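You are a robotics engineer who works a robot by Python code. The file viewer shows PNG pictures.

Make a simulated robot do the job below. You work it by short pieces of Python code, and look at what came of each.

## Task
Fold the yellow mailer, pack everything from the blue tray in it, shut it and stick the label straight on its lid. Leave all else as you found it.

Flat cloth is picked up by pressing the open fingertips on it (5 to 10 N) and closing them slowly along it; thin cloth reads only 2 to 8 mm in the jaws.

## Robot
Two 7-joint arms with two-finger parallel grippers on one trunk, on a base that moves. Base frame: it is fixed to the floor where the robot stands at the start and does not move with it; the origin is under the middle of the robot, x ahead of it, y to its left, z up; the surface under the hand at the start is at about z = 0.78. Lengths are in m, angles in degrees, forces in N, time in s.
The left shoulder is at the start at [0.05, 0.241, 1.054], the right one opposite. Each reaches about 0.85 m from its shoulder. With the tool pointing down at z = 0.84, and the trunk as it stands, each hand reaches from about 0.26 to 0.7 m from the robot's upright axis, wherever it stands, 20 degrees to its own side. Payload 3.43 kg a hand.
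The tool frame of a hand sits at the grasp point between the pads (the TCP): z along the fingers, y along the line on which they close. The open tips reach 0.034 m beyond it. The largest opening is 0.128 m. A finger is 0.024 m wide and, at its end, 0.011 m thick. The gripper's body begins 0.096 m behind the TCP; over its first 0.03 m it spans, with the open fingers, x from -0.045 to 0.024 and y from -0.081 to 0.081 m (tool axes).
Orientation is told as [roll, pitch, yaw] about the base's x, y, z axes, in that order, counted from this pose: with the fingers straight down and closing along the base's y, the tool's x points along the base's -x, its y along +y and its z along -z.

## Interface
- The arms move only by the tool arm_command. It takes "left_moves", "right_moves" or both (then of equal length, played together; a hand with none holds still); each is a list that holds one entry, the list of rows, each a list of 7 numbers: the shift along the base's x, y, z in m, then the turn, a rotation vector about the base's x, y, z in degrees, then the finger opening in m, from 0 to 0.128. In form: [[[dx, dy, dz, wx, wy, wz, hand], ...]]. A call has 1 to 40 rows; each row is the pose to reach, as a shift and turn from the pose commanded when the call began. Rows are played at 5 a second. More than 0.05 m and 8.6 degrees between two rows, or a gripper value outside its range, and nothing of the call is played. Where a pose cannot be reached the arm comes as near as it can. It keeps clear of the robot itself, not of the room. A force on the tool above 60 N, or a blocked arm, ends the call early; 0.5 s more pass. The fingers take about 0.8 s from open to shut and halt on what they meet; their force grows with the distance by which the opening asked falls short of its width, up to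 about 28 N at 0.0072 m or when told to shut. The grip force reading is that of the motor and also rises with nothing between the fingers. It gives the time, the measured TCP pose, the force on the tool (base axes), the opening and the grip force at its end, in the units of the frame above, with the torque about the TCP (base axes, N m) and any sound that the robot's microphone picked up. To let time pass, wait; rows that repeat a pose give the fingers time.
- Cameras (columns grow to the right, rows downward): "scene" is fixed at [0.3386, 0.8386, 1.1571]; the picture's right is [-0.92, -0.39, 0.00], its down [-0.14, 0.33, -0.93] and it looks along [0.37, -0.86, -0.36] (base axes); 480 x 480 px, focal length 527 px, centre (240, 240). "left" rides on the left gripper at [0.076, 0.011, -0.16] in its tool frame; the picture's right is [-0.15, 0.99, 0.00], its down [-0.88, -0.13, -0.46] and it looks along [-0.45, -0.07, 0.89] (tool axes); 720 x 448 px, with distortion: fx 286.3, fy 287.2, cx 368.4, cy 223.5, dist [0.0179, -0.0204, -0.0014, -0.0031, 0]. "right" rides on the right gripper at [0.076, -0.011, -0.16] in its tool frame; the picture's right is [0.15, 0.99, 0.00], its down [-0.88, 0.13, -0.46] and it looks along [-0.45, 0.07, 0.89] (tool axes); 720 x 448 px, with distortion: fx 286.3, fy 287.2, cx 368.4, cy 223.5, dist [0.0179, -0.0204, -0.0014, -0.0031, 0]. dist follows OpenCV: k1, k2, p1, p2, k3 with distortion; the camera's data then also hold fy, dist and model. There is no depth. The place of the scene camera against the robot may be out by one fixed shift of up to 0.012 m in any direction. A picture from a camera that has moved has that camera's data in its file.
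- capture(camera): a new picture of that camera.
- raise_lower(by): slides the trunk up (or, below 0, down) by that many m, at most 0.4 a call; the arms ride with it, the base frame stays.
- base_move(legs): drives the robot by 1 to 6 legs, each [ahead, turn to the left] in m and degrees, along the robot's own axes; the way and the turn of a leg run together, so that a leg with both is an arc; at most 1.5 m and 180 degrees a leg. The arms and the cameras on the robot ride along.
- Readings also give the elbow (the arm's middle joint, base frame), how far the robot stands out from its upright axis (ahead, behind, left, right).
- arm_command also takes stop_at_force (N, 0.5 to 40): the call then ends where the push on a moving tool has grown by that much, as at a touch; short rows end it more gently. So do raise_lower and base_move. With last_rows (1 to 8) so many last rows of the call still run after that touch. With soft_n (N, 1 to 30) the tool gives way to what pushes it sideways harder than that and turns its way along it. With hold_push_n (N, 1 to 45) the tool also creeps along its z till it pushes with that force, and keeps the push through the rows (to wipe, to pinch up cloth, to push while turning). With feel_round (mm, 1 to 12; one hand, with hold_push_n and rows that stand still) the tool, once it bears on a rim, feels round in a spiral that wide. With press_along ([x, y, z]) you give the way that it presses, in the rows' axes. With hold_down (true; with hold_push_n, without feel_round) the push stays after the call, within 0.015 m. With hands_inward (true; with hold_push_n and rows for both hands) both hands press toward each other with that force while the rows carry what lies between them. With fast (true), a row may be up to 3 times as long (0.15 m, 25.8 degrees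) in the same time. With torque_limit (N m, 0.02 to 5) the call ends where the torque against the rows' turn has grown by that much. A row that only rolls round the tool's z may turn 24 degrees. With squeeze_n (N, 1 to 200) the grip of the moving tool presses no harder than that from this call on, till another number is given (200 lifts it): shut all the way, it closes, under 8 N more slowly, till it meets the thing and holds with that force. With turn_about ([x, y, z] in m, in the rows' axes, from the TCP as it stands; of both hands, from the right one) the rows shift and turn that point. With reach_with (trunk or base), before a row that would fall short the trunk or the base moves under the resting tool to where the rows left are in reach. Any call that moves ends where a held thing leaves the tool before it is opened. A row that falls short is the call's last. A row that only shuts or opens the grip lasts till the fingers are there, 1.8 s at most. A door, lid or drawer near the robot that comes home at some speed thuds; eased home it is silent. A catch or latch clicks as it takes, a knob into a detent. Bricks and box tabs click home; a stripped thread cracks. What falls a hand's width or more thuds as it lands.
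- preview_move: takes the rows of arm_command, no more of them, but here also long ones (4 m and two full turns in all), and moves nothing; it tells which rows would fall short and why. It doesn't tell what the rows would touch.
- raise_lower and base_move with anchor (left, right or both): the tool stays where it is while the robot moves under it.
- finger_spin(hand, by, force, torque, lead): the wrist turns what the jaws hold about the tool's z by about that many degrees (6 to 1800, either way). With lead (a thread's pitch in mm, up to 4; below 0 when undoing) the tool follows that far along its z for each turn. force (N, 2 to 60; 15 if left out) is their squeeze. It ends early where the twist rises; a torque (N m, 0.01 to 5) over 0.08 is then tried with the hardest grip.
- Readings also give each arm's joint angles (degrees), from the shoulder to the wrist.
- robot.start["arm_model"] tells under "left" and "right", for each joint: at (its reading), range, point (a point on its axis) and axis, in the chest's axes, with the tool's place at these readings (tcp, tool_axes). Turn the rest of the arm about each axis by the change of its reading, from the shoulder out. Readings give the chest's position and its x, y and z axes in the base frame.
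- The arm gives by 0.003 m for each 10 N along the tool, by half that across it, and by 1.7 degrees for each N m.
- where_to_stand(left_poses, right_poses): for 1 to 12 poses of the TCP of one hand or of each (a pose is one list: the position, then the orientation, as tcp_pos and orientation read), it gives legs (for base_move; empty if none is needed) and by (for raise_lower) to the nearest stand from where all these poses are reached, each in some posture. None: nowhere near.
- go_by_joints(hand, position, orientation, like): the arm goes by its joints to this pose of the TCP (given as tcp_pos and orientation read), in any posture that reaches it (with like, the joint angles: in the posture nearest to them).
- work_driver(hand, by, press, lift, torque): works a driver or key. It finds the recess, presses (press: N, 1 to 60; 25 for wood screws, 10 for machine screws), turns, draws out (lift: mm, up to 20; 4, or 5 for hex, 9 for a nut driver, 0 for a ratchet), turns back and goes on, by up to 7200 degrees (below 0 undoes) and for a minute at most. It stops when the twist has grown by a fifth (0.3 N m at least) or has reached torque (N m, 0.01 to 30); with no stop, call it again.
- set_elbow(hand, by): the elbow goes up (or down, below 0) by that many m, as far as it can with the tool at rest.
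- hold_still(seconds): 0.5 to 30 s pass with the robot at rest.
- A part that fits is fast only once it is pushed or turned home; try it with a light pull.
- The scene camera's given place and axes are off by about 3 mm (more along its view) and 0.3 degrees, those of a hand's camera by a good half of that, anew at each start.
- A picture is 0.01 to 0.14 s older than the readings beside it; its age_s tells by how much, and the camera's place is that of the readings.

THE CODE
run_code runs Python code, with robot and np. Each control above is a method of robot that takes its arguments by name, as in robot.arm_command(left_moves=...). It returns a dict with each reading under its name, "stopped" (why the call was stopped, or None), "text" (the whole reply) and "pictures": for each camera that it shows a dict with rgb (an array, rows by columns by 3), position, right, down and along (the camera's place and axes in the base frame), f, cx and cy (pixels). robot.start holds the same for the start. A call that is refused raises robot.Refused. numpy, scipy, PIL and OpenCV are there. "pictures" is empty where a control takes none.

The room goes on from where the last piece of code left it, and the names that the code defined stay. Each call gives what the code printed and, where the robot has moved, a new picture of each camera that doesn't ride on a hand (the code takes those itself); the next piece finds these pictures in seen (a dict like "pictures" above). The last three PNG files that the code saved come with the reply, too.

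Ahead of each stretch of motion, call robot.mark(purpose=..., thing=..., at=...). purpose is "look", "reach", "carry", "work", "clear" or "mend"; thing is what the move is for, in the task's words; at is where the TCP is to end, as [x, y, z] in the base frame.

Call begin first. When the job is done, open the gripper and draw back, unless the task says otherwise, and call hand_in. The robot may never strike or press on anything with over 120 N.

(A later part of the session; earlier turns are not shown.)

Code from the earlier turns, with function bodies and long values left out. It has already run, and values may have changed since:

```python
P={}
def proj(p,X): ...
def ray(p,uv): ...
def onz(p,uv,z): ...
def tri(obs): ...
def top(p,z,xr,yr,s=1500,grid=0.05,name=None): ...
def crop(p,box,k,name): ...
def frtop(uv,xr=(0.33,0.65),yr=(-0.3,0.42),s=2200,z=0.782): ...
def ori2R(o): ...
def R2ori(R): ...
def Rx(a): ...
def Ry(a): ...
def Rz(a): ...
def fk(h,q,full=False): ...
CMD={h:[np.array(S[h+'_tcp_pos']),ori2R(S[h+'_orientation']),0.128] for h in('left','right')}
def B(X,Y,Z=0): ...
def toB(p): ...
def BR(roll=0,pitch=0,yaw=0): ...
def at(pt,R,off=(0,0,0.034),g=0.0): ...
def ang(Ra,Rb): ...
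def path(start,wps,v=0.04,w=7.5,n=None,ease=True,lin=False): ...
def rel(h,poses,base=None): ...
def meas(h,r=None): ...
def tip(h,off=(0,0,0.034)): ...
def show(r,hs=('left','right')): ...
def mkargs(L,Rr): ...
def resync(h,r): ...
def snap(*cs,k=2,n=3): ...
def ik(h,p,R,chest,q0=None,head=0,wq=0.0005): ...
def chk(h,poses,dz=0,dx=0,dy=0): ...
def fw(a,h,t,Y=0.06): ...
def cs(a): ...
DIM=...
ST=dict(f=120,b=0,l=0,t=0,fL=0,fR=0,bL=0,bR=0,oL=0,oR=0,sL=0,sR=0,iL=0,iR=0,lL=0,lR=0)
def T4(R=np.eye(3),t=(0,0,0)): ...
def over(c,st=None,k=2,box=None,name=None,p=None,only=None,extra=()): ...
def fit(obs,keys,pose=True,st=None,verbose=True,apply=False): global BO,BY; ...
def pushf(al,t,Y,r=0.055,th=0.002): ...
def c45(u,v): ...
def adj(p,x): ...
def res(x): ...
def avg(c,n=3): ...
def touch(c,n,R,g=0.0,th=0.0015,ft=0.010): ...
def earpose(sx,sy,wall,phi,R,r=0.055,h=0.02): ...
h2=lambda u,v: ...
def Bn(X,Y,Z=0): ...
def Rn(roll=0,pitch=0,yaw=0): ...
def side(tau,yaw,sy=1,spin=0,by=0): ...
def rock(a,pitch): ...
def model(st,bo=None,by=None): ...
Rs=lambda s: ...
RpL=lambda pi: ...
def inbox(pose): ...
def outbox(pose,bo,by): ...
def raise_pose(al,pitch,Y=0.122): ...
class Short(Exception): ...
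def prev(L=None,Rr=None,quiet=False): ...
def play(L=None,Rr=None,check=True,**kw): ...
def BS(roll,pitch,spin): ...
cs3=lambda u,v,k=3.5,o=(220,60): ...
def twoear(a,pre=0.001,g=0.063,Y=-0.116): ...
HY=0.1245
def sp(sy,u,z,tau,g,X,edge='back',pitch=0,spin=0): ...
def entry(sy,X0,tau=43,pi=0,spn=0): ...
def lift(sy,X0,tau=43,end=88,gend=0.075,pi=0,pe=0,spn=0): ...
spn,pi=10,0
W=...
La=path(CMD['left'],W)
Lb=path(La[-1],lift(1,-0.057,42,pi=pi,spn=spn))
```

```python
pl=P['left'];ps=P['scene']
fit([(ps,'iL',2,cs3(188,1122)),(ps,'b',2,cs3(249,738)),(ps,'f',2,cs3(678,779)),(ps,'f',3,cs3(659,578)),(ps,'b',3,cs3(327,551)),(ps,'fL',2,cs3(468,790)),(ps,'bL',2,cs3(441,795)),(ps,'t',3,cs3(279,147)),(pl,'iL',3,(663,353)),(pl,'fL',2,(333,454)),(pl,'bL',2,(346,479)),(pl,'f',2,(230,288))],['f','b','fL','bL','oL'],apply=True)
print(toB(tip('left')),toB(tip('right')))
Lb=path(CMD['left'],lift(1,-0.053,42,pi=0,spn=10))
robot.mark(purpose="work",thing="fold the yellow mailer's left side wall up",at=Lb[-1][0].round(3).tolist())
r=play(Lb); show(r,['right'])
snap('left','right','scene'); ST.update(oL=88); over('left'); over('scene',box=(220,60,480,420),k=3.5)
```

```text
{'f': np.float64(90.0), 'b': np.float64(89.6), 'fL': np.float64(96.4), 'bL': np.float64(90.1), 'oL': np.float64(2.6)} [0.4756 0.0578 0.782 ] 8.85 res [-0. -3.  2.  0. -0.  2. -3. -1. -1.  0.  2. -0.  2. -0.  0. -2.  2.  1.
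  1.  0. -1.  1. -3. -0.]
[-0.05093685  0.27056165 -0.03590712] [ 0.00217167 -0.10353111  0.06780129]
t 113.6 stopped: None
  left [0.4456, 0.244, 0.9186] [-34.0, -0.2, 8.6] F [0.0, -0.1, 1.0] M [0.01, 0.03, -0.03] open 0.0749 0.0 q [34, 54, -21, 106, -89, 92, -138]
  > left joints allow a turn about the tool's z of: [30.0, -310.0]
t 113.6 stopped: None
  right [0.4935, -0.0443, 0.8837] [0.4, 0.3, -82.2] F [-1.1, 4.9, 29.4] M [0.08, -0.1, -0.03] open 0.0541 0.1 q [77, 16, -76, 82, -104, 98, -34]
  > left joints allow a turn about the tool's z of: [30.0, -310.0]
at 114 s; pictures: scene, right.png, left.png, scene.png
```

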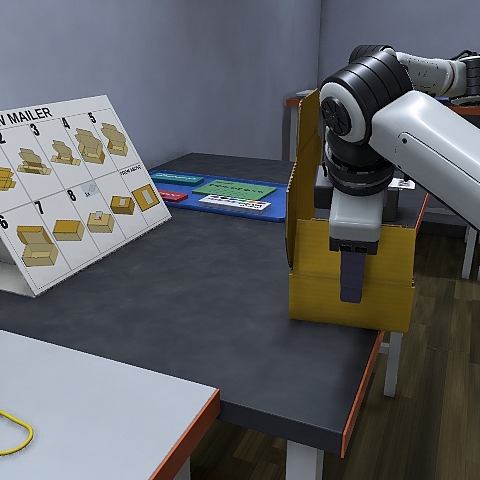

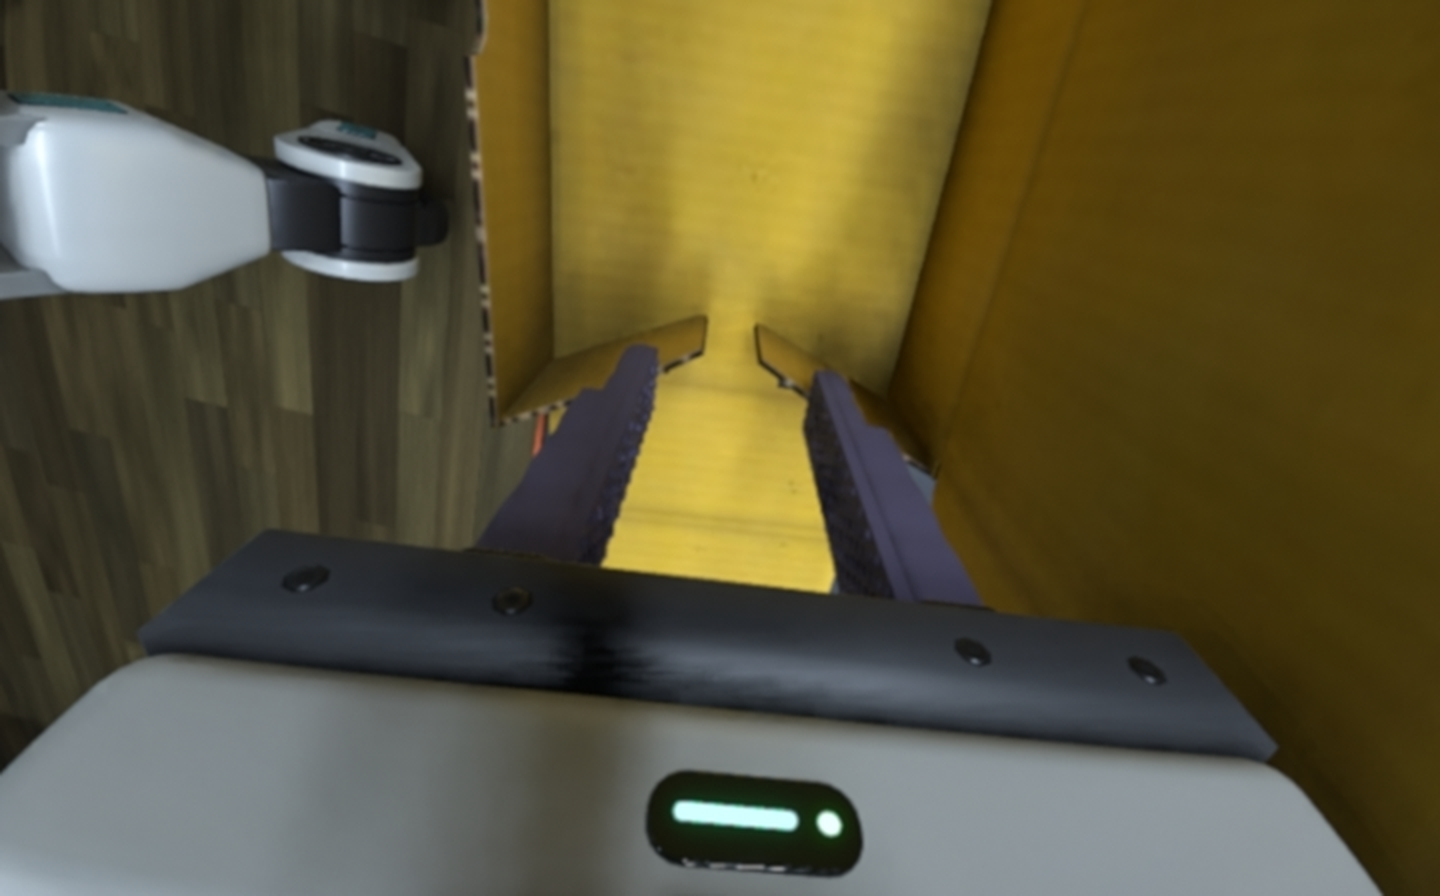

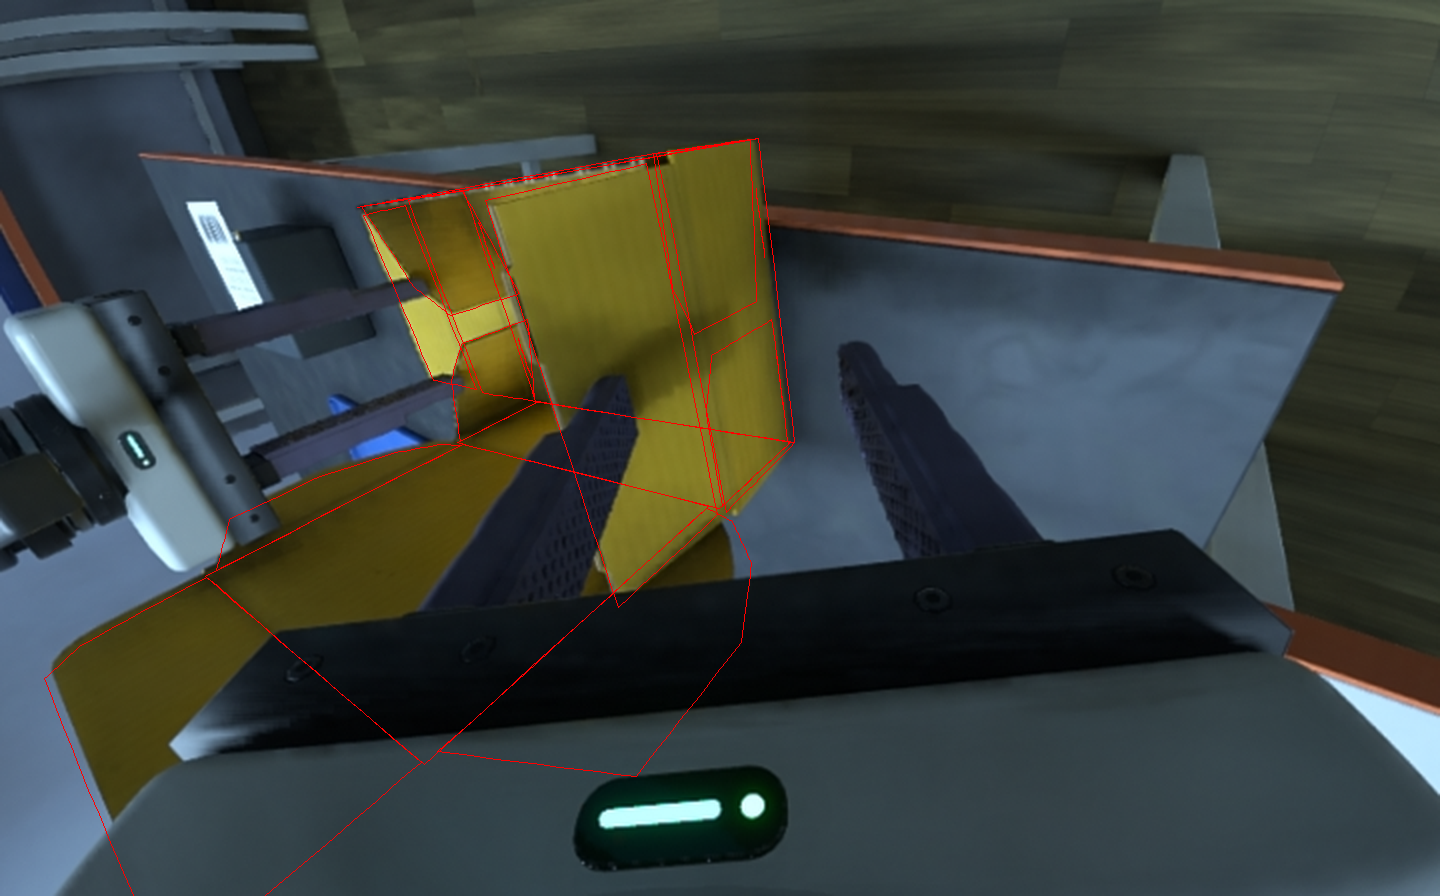

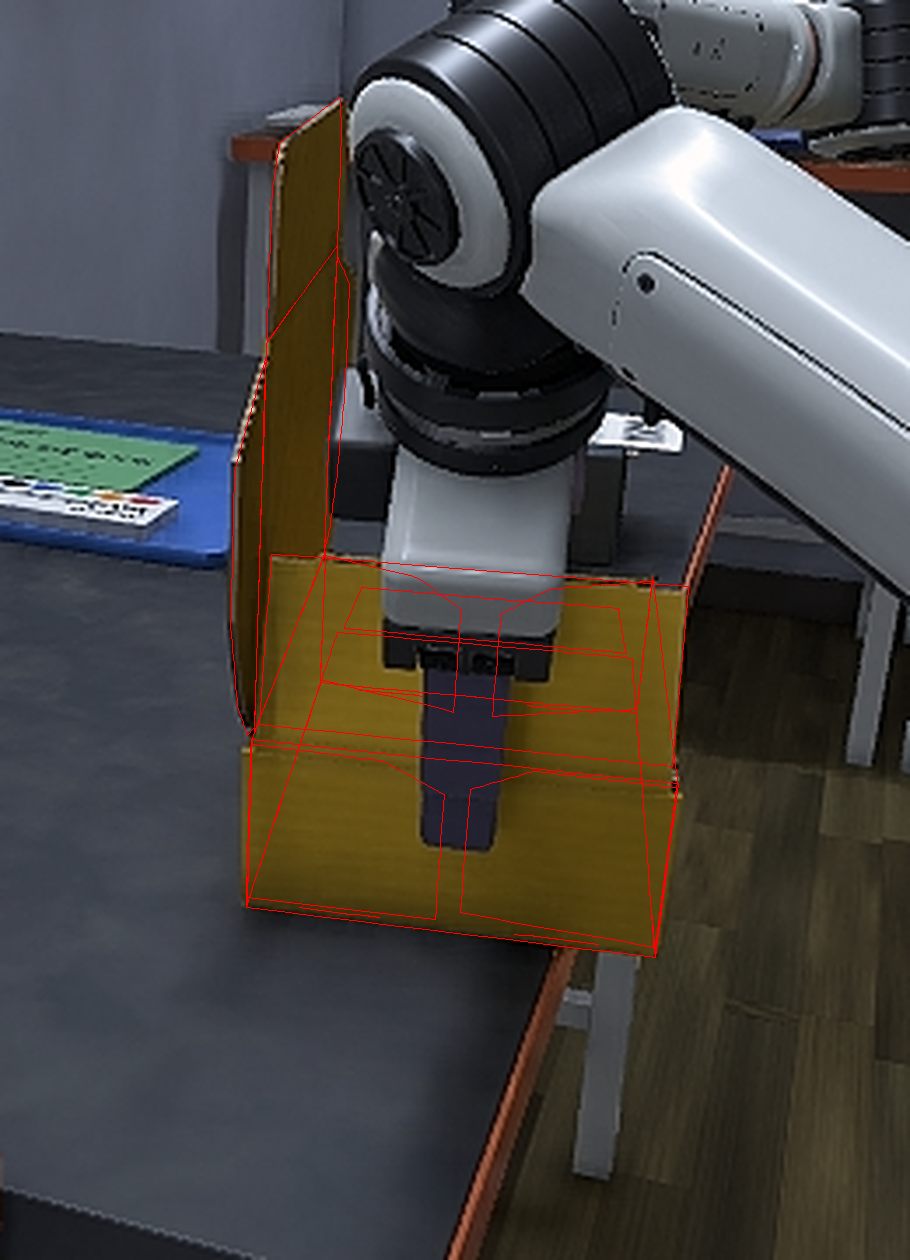

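```python
import inspect
print(ST); print(DIM); print(CMD)
snap('scene','left','right')
```

```text
{'f': np.float64(89.97784176004537), 'b': np.float64(89.59736670532072), 'l': 0, 't': 0, 'fL': np.float64(96.4062571309581), 'fR': 111, 'bL': np.float64(90.10208857618605), 'bR': 111, 'oL': 88, 'oR': 0, 'sL': 0, 'sR': 0, 'iL': 0, 'iR': 0, 'lL': 0, 'lR': 0, 'pit': 0, 'rol': 0, 'dz': 0}
{'hx': 0.0815, 'hy': 0.1245, 'ey': 0.1215, 'H': 0.0755, 'ear': 0.077, 'Ho': 0.0775, 'st': 0.007, 'Hi': 0.0725, 'ix': 0.077, 'lid': 0.159, 'ly': 0.1145, 'fl': 0.067, 'tk': 0.071}
{'left': [array([0.44669701, 0.24368775, 0.91778868]), array([[-9.88098389e-01, -1.27525203e-01,  8.60168354e-02],
       [-1.53823188e-01,  8.19170690e-01, -5.52537607e-01],
       [-1.38777878e-17, -5.59192903e-01, -8.29037573e-01]]), 0.075], 'right': [array([ 0.49376969, -0.04650322,  0.87622147]), array([[-0.13225619,  0.991193  ,  0.00668911],
       [ 0.99121403,  0.13224109,  0.00265327],
       [ 0.00174533,  0.00698125, -0.99997411]]), 0.057]}
at 114 s; pictures: scene.png, left.png, right.png
```

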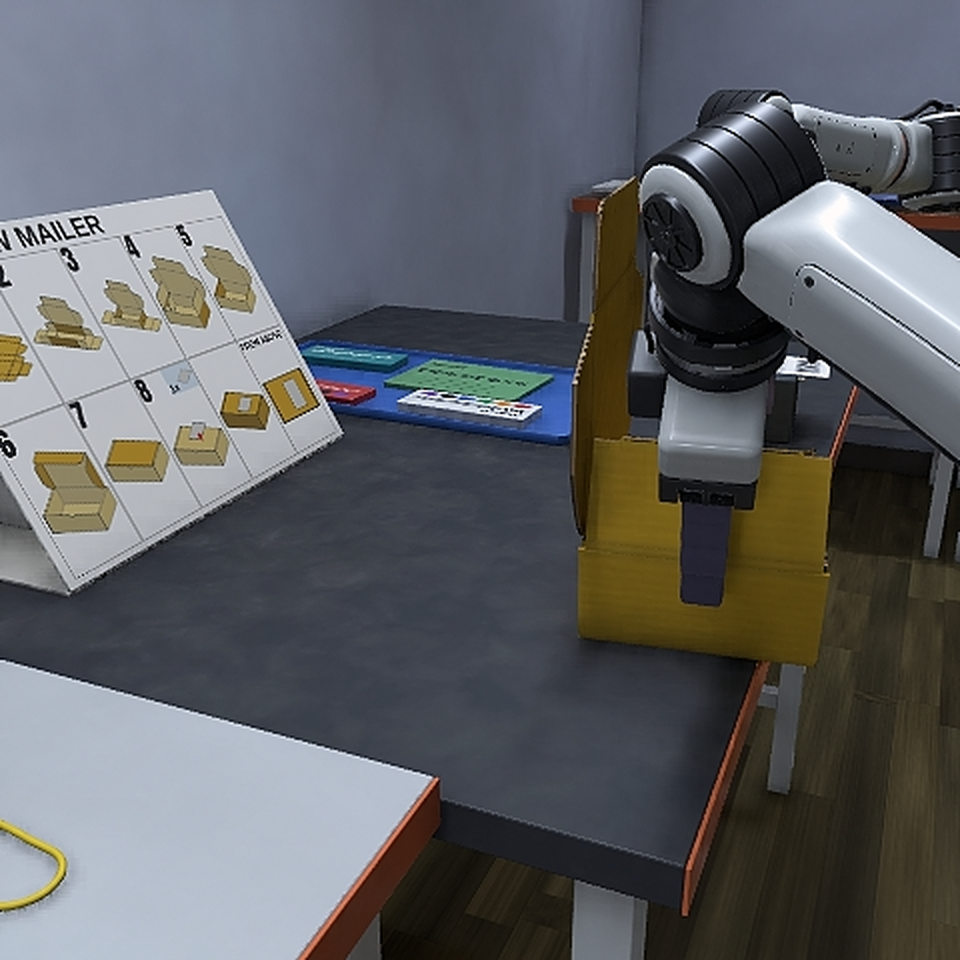

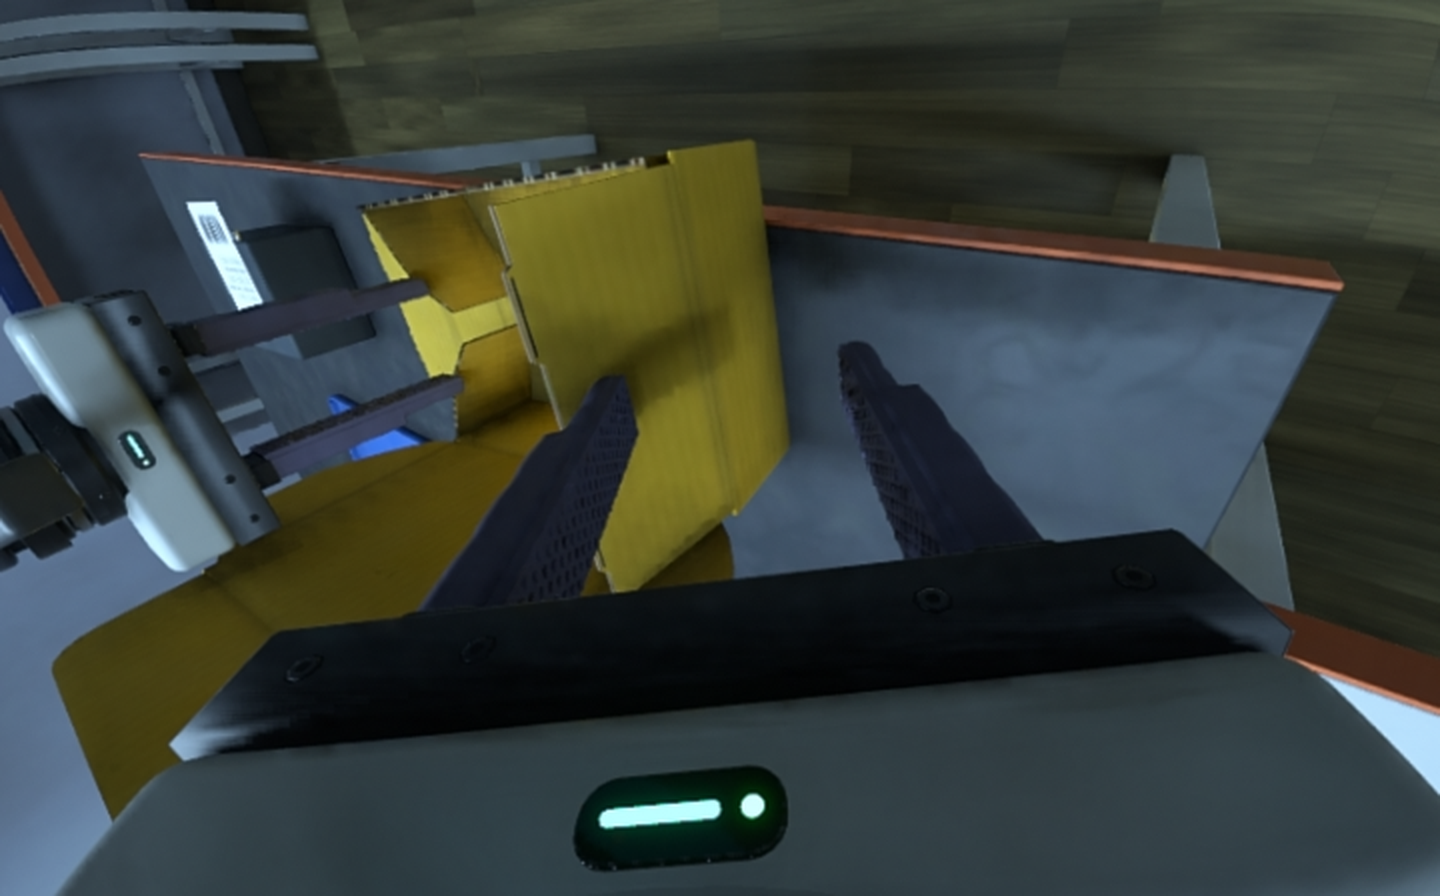

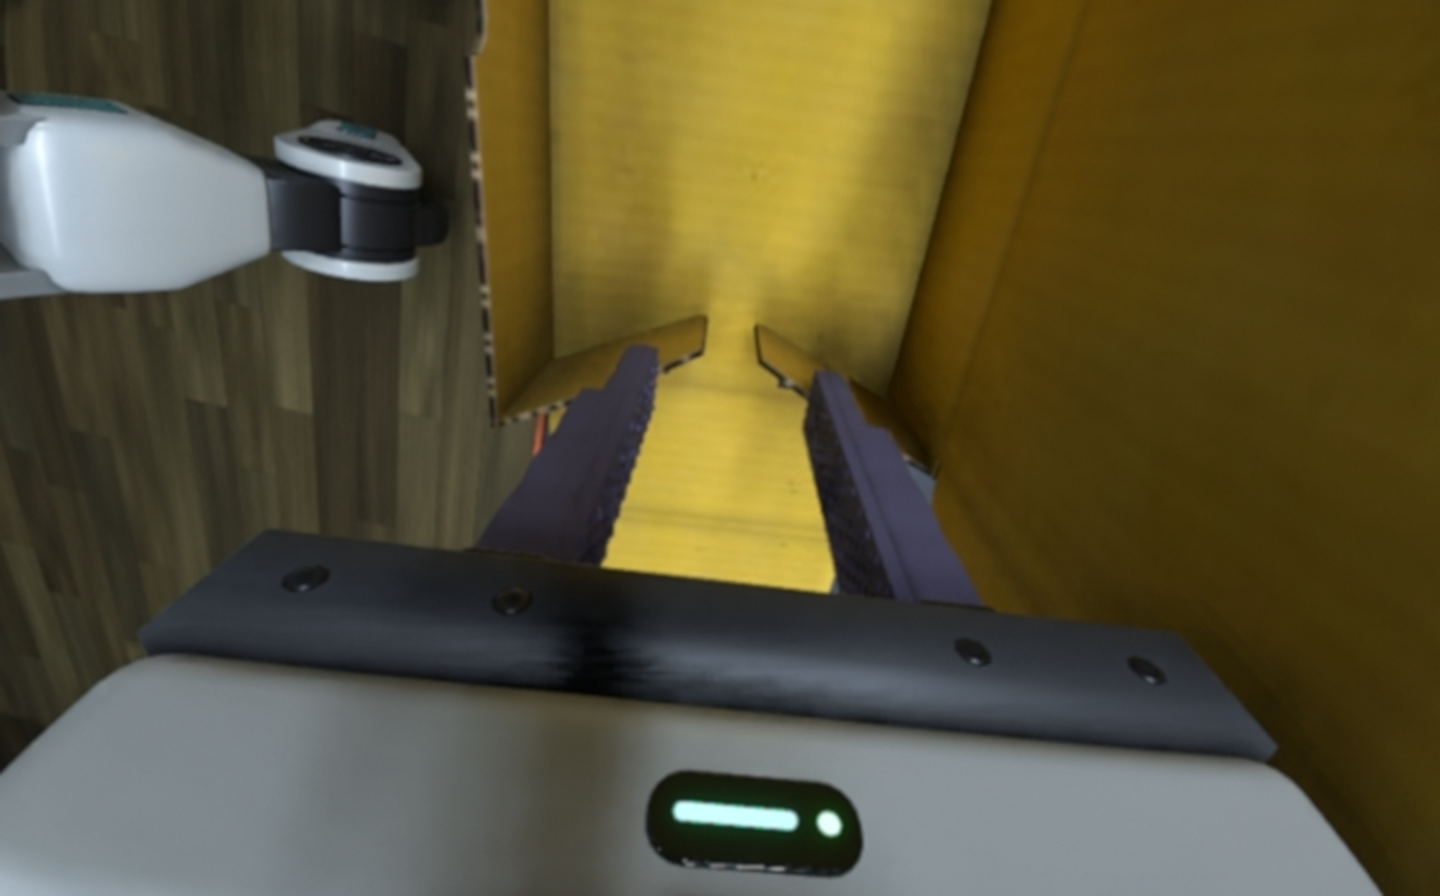

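```python
def rollA(sy,g0=0.075,spn=0,X=0.0):
    W=[]
    for ps,tau,r_ in((0,34,0.0565),(15,33,0.057),(30,32,0.058),(45,31,0.059),(60,30,0.060)):
        c=np.array([0,0.0775])+r_*np.array([-cs(ps)[1],cs(ps)[0]])+0.001*cs(ps)
        W.append(sp(sy,c[0],c[1],tau,g0,X,spin=spn)+(0.012,))
    for ps,tau,r_,g in((75,30,0.051,g0-0.004),(92,29,0.052,0.066)):
        c=np.array([0,0.0775])+r_*np.array([-cs(ps)[1],cs(ps)[0]])+0.001*cs(ps)
        W.append(sp(sy,c[0],c[1],tau,g,X,edge='pad',spin=spn)+(0.012,))
    return W
def tips(q,sy):
    p,R,g=q[:3]; a=toB(p+R@[0,-sy*g/2,0.034]); b=toB(p+R@[0,sy*g/2,0.034]); return np.round([sy*a[1]-HY,a[2],sy*b[1]-HY,b[2],g],4)
W=rollA(1); L=path(CMD['left'],W)
for q in L: print(tips(q,1),q[0].round(4))
print(prev(L))
```

```text
[0.0078 0.1286 0.0701 0.0868 0.075 ] [0.4476 0.238  0.9179]
[-0.0035  0.1278  0.0593  0.0868  0.075 ] [0.4493 0.2267 0.9178]
[-0.0147  0.1254  0.0487  0.0852  0.075 ] [0.4511 0.2156 0.916 ]
[-0.0252  0.1206  0.0387  0.0813  0.075 ] [0.4527 0.2051 0.9119]
[-0.0345  0.1136  0.0298  0.0751  0.075 ] [0.4542 0.1957 0.9055]
[-0.0424  0.1047  0.0225  0.0671  0.075 ] [0.4554 0.1878 0.8973]
[-0.0479  0.0946  0.0144  0.0586  0.0719] [0.4564 0.1811 0.8881]
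[-0.0511  0.083   0.0082  0.0495  0.068 ] [0.4572 0.1761 0.8779]
[-0.052   0.0767  0.0057  0.0447  0.066 ] [0.4575 0.1742 0.8724]
9 rows: every row is in reach
True
at 114 s; pictures: scene
```

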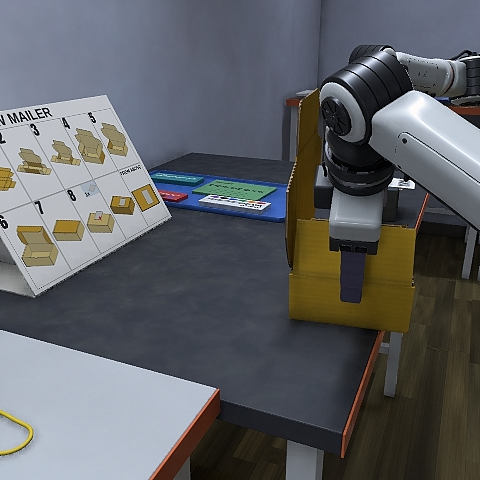

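```python
robot.mark(purpose='work',thing='yellow mailer (roll left inner wall over)',at=L[-1][0].round(3).tolist())
r=play(L); show(r)
snap('scene','left','right')
ST.update(oL=90,sL=90,iL=0)
over('left'); 
```

```text
t 115.8 stopped: None
  left [0.4554, 0.1738, 0.8733] [-29.3, -0.2, 8.9] F [-0.2, 1.0, 2.3] M [-0.11, 0.0, -0.06] open 0.0658 0.2 q [38, 44, -33, 106, -102, 90, -130]
  > left joints allow a turn about the tool's z of: [40.0, -310.0]
t 115.8 stopped: None
  left [0.4554, 0.1738, 0.8733] [-29.3, -0.2, 8.9] F [-0.2, 1.0, 2.3] M [-0.11, 0.0, -0.06] open 0.0658 0.2 q [38, 44, -33, 106, -102, 90, -130]
  right [0.4935, -0.0442, 0.8837] [0.4, 0.3, -82.1] F [0.7, 5.3, 29.3] M [0.1, -0.08, -0.06] open 0.0541 0.1 q [77, 16, -76, 82, -104, 98, -34]
  > left joints allow a turn about the tool's z of: [40.0, -310.0]
at 116 s; pictures: scene, scene.png, right.png, left.png
```

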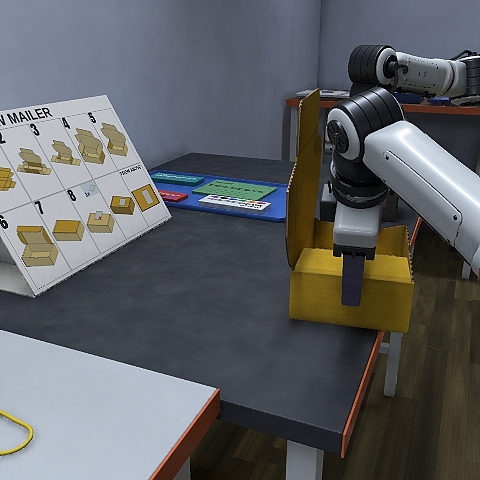

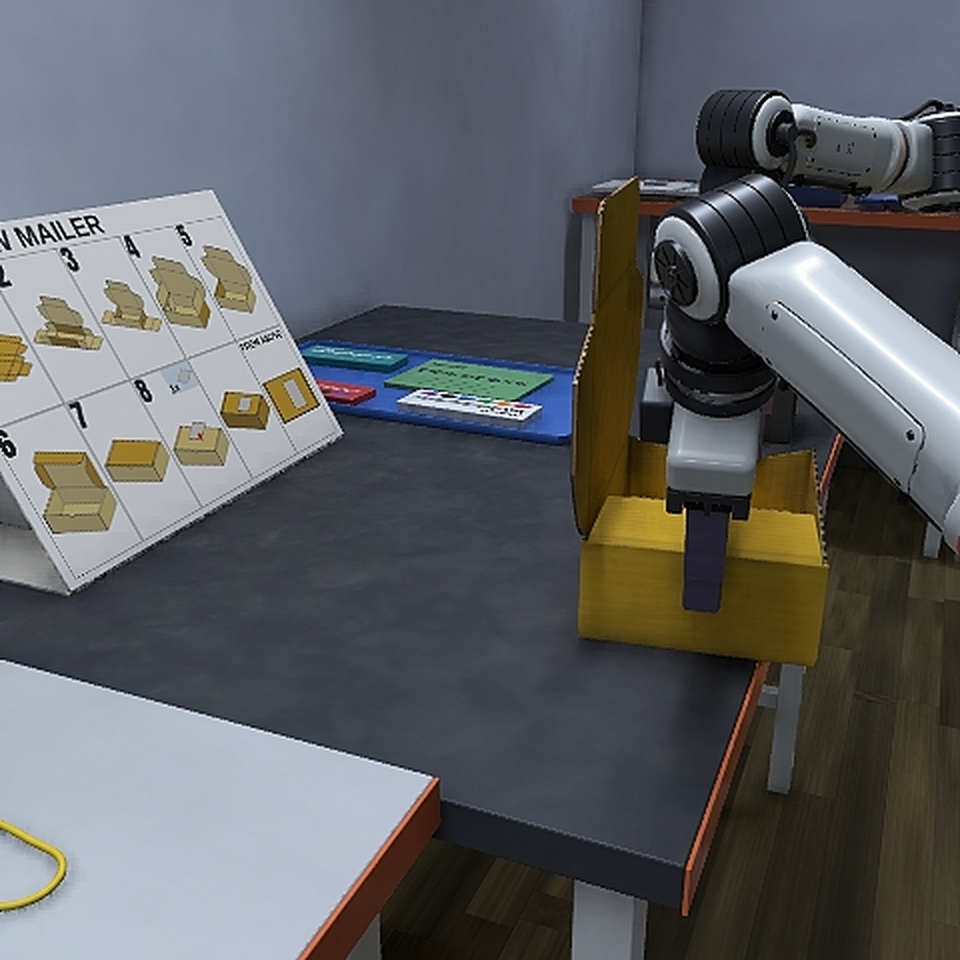

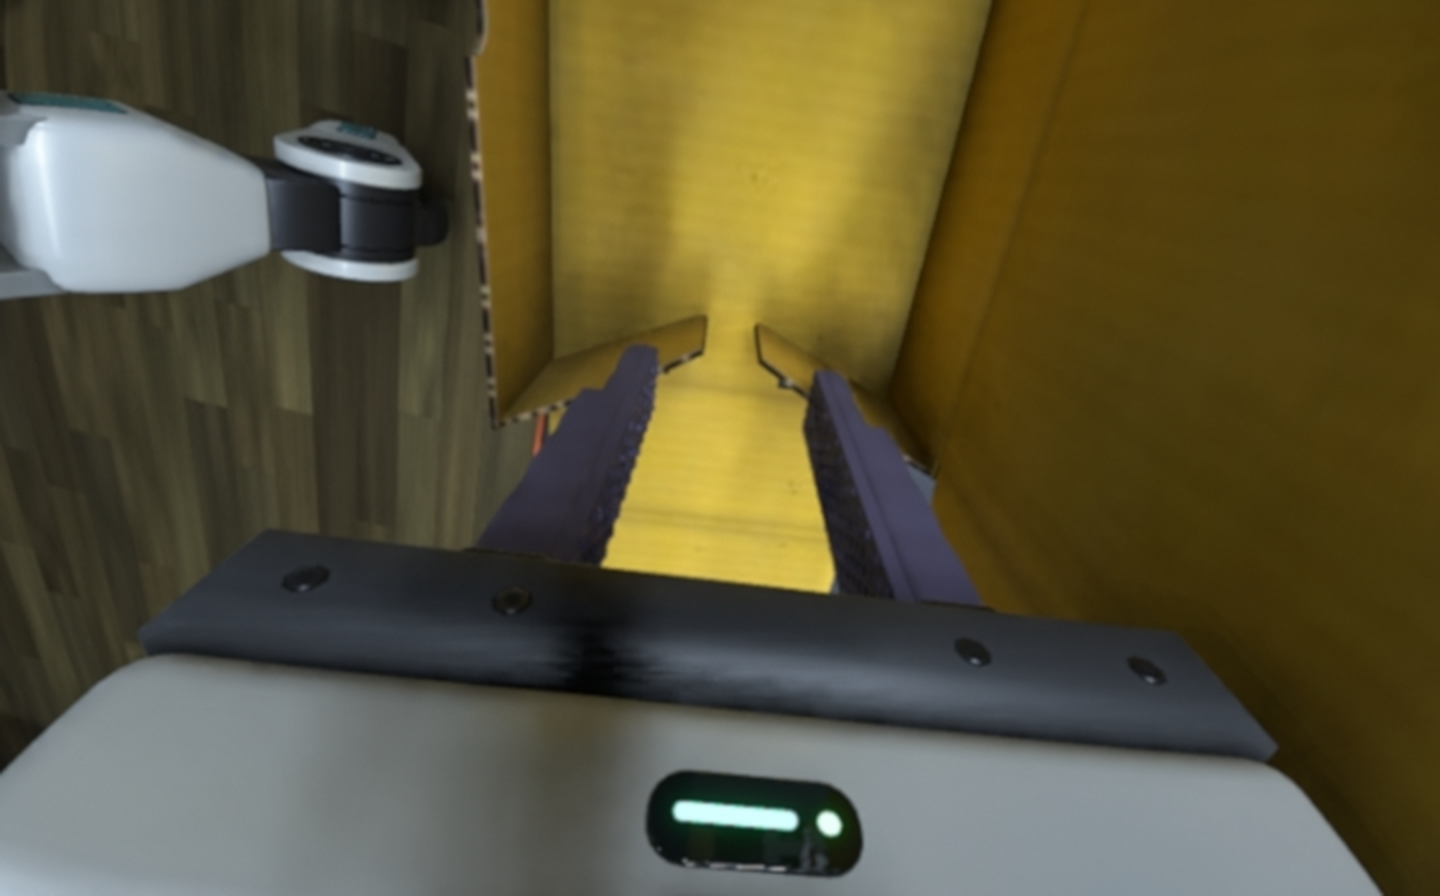

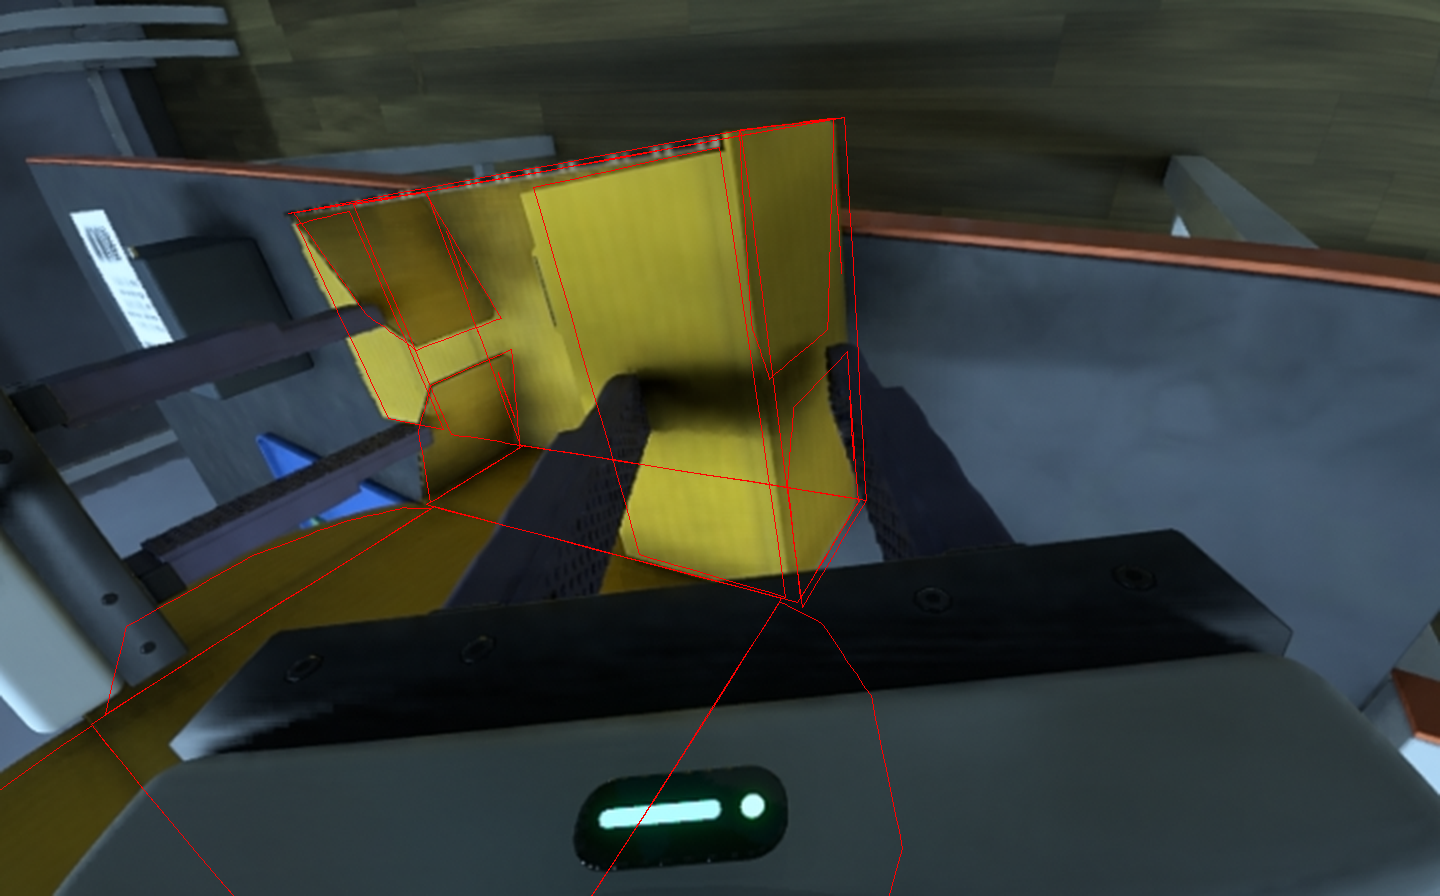

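```python
m=model(ST)
for k,v in m.items(): print(k,[toB(x).round(4).tolist() for x in v])
over('left',k=5,box=(240,40,460,260),name='a.png')
over('scene',k=5,box=(270,200,430,350),name='b.png')
crop(P['left'],(240,40,460,260),5,'c.png')
```

```text
base [[-0.0815, -0.1245, 0.0], [-0.0815, 0.1245, 0.0], [0.0815, 0.1245, 0.0], [0.0815, -0.1245, 0.0]]
f [[-0.0815, -0.1215, 0.0], [-0.0815, 0.1215, 0.0], [-0.0815, 0.1215, 0.0755], [-0.0815, -0.1215, 0.0755]]
fL [[-0.0815, 0.1215, 0.003], [-0.005, 0.1129, 0.003], [-0.005, 0.1129, 0.059], [-0.0289, 0.1156, 0.071], [-0.0815, 0.1215, 0.073]]
fR [[-0.0815, -0.1215, 0.003], [-0.0096, -0.0939, 0.003], [-0.0096, -0.0939, 0.059], [-0.032, -0.1025, 0.071], [-0.0815, -0.1215, 0.073]]
b [[0.0815, -0.1215, 0.0], [0.0815, 0.1215, 0.0], [0.082, 0.1215, 0.0755], [0.082, -0.1215, 0.0755]]
bL [[0.0815, 0.1215, 0.003], [0.0045, 0.1214, 0.0035], [0.0049, 0.1214, 0.0595], [0.029, 0.1214, 0.0714], [0.082, 0.1215, 0.073]]
bR [[0.0815, -0.1215, 0.003], [0.0096, -0.0939, 0.0035], [0.01, -0.0939, 0.0595], [0.0325, -0.1025, 0.0713], [0.082, -0.1215, 0.073]]
l [[0.082, -0.1145, 0.0755], [0.082, 0.1145, 0.0755], [0.0831, 0.1145, 0.2345], [0.0831, -0.1145, 0.2345]]
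t [[0.0831, -0.113, 0.2345], [0.0831, 0.113, 0.2345], [0.0835, 0.111, 0.2895], [0.0836, 0.097, 0.3055], [0.0836, -0.097, 0.3055], [0.0835, -0.111, 0.2895]]
lL [[0.082, 0.1145, 0.0775], [0.0821, 0.1345, 0.0825], [0.0822, 0.1605, 0.1055], [0.0825, 0.1815, 0.1455], [0.0829, 0.1815, 0.2035], [0.0831, 0.1145, 0.2295]]
lR [[0.082, -0.1145, 0.0775], [0.0821, -0.1345, 0.0825], [0.0822, -0.1605, 0.1055], [0.0825, -0.1815, 0.1455], [0.0829, -0.1815, 0.2035], [0.0831, -0.1145, 0.2295]]
oL [[-0.0815, 0.1245, 0.0], [0.0815, 0.1245, 0.0], [0.0815, 0.1245, 0.0775], [-0.0815, 0.1245, 0.0775]]
iL [[-0.0785, 0.1175, 0.0775], [0.0785, 0.1175, 0.0775], [0.076, 0.045, 0.0775], [-0.076, 0.045, 0.0775]]
slotL-1 [[-0.027, 0.1195, 0.0], [-0.06, 0.1195, 0.0]]
slotL1 [[0.027, 0.1195, 0.0], [0.06, 0.1195, 0.0]]
oR [[-0.0815, -0.1245, 0.0], [0.0815, -0.1245, 0.0], [0.0815, -0.202, 0.0], [-0.0815, -0.202, 0.0]]
iR [[-0.0785, -0.209, 0.0], [0.0785, -0.209, 0.0], [0.076, -0.2815, 0.0], [-0.076, -0.2815, 0.0]]
slotR-1 [[-0.027, -0.1195, 0.0], [-0.06, -0.1195, 0.0]]
slotR1 [[0.027, -0.1195, 0.0], [0.06, -0.1195, 0.0]]
at 116 s; pictures: a.png, b.png, c.png
```

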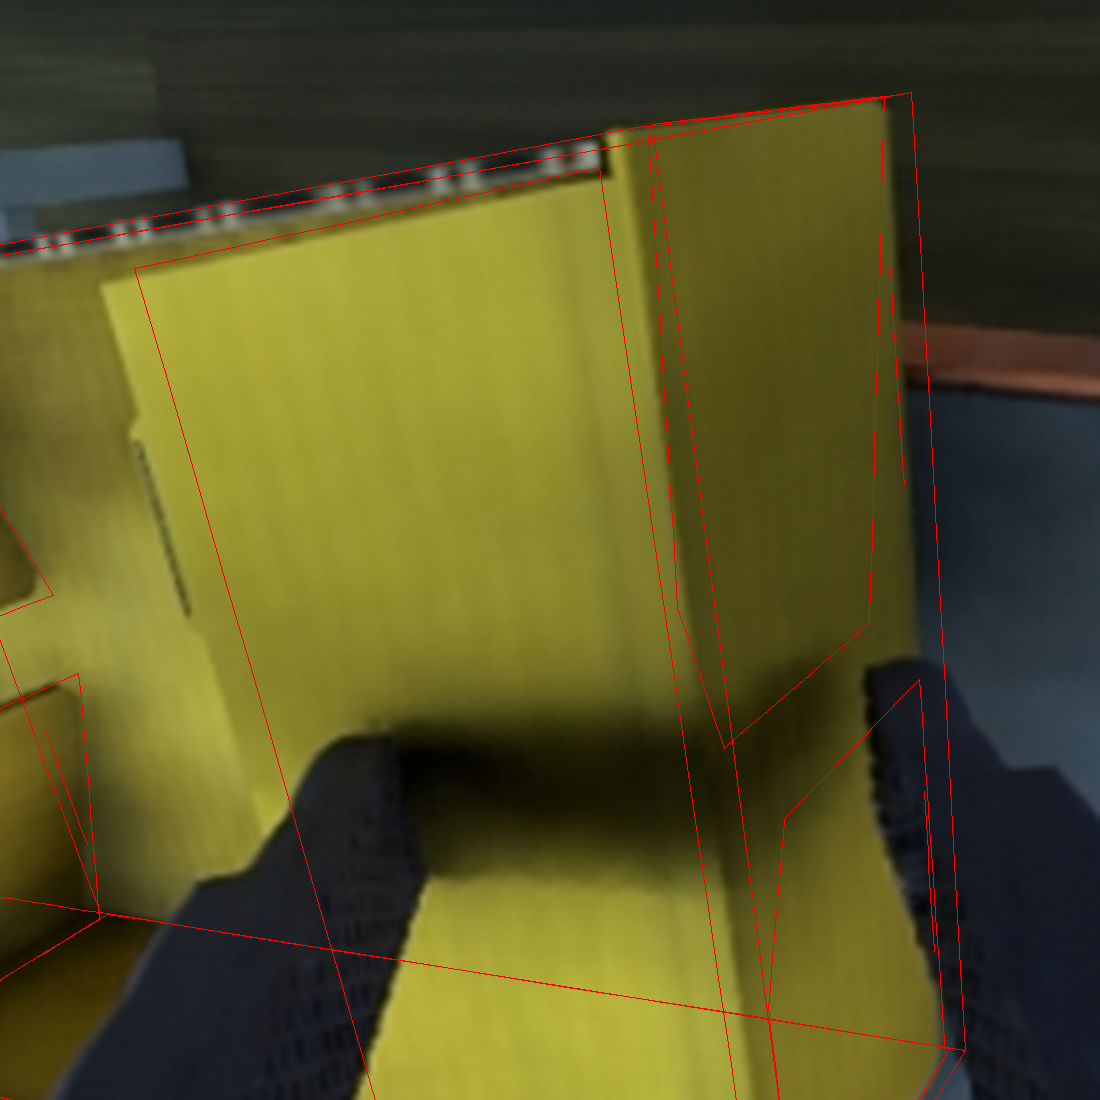

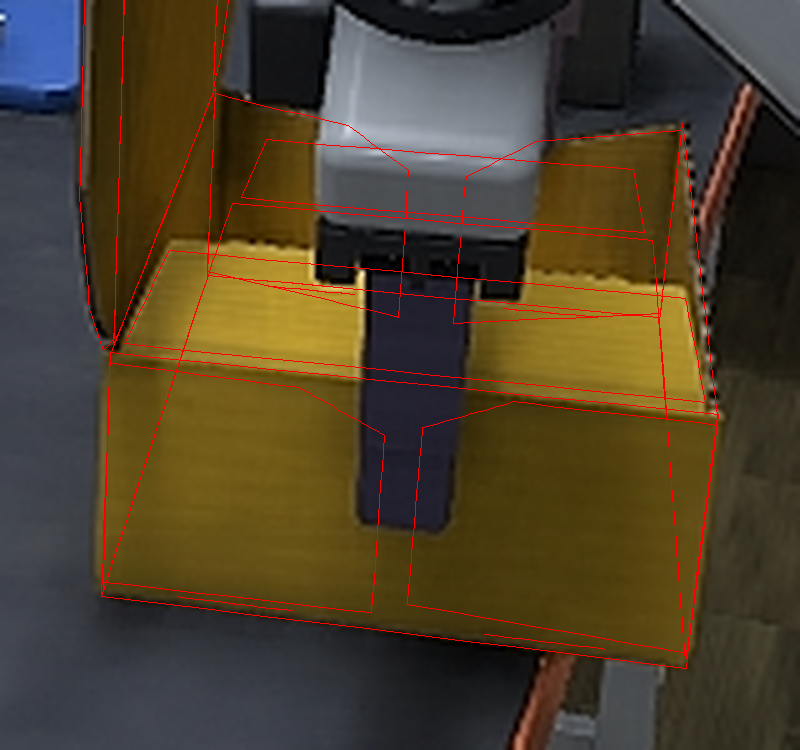

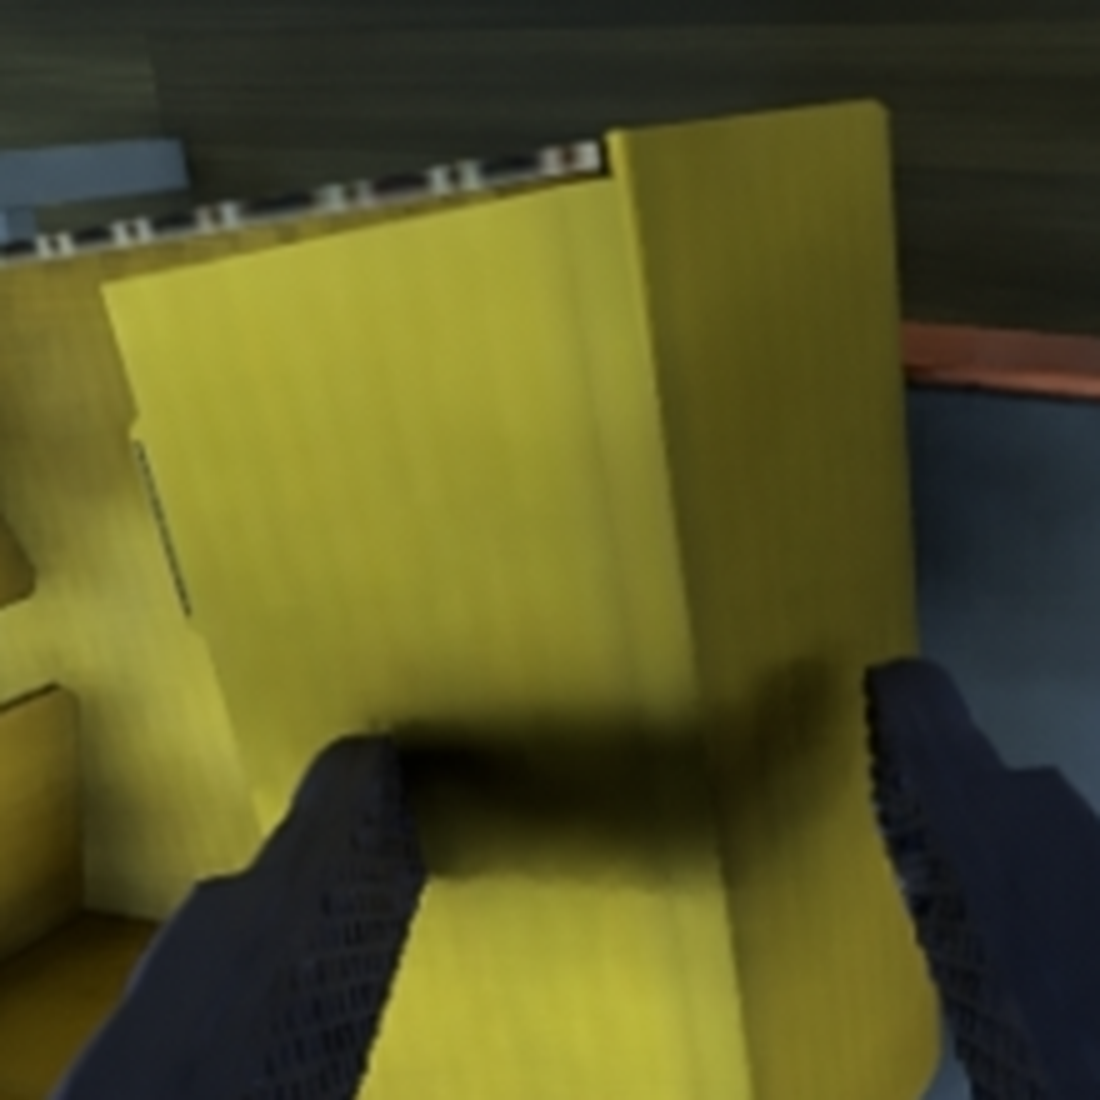

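```python
def rollB(sy,du=0.0,spn=0,X=0.0,t0=29):
    W=[]
    for ps,tf,r_,ut in((110,0.83,0.043,0.0045),(130,0.58,0.044,0.004),(150,0.32,0.046,0.003),(165,0.14,0.048,0.0025),(180,0,0.050,0.0015)):
        tau=t0*tf
        c=np.array([-0.007,0.0775])+r_*np.array([-cs(ps)[1],cs(ps)[0]])+0.0015*cs(ps)
        g=(ut-c[0])/cs(tau)[0]
        W.append(sp(sy,c[0]+du,c[1],tau,g,X,edge='pad',spin=spn)+(0.010,))
    return W
W=rollB(1,-0.003); L=path(CMD['left'],W)
L+= [(L[-1][0],L[-1][1],0.003)]
for q in L: print(tips(q,1),q[0].round(4))
robot.mark(purpose='work',thing='yellow mailer (roll left inner wall down)',at=L[-1][0].round(3).tolist())
r=play(L); show(r)
snap('scene','left')
ST.update(iL=90)
over('left',name='a.png')
```

```text
[-0.0521  0.0703  0.0032  0.0427  0.0617] [0.4579 0.1717 0.8689]
[-0.0487  0.0582  0.0011  0.039   0.0534] [0.4583 0.1694 0.8623]
[-0.0424  0.0473  0.0008  0.0357  0.0447] [0.4583 0.169  0.8563]
[-0.0339  0.0381 -0.0001  0.0327  0.0342] [0.4583 0.1693 0.8509]
[-0.0209  0.0303 -0.001   0.0293  0.02  ] [0.4579 0.1718 0.8458]
[-0.0115  0.0275 -0.0015  0.0275  0.01  ] [0.4575 0.1744 0.8435]
[-0.008   0.0275 -0.005   0.0275  0.003 ] [0.4575 0.1744 0.8435]
t 117.6 stopped: None
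  left [0.4574, 0.169, 0.8512] [-1.6, -0.6, 8.6] F [-1.0, -9.5, 14.4] M [-0.65, -0.12, -0.12] open 0.0204 27.3 q [57, 35, -57, 102, -114, 105, -116]
  > left joints allow a turn about the tool's z of: [60.0, -290.0]
  ! left off the aim by [-0.0001 -0.0054  0.0077] 1.7
t 117.6 stopped: None
  left [0.4574, 0.169, 0.8512] [-1.6, -0.6, 8.6] F [-1.0, -9.5, 14.4] M [-0.65, -0.12, -0.12] open 0.0204 27.3 q [57, 35, -57, 102, -114, 105, -116]
  right [0.4934, -0.0443, 0.8836] [0.6, 0.4, -82.2] F [1.1, 5.3, 30.1] M [0.12, -0.05, -0.06] open 0.0541 0.1 q [77, 16, -76, 82, -104, 97, -34]
  > left joints allow a turn about the tool's z of: [60.0, -290.0]
at 118 s; pictures: scene, scene.png, left.png, a.png
```

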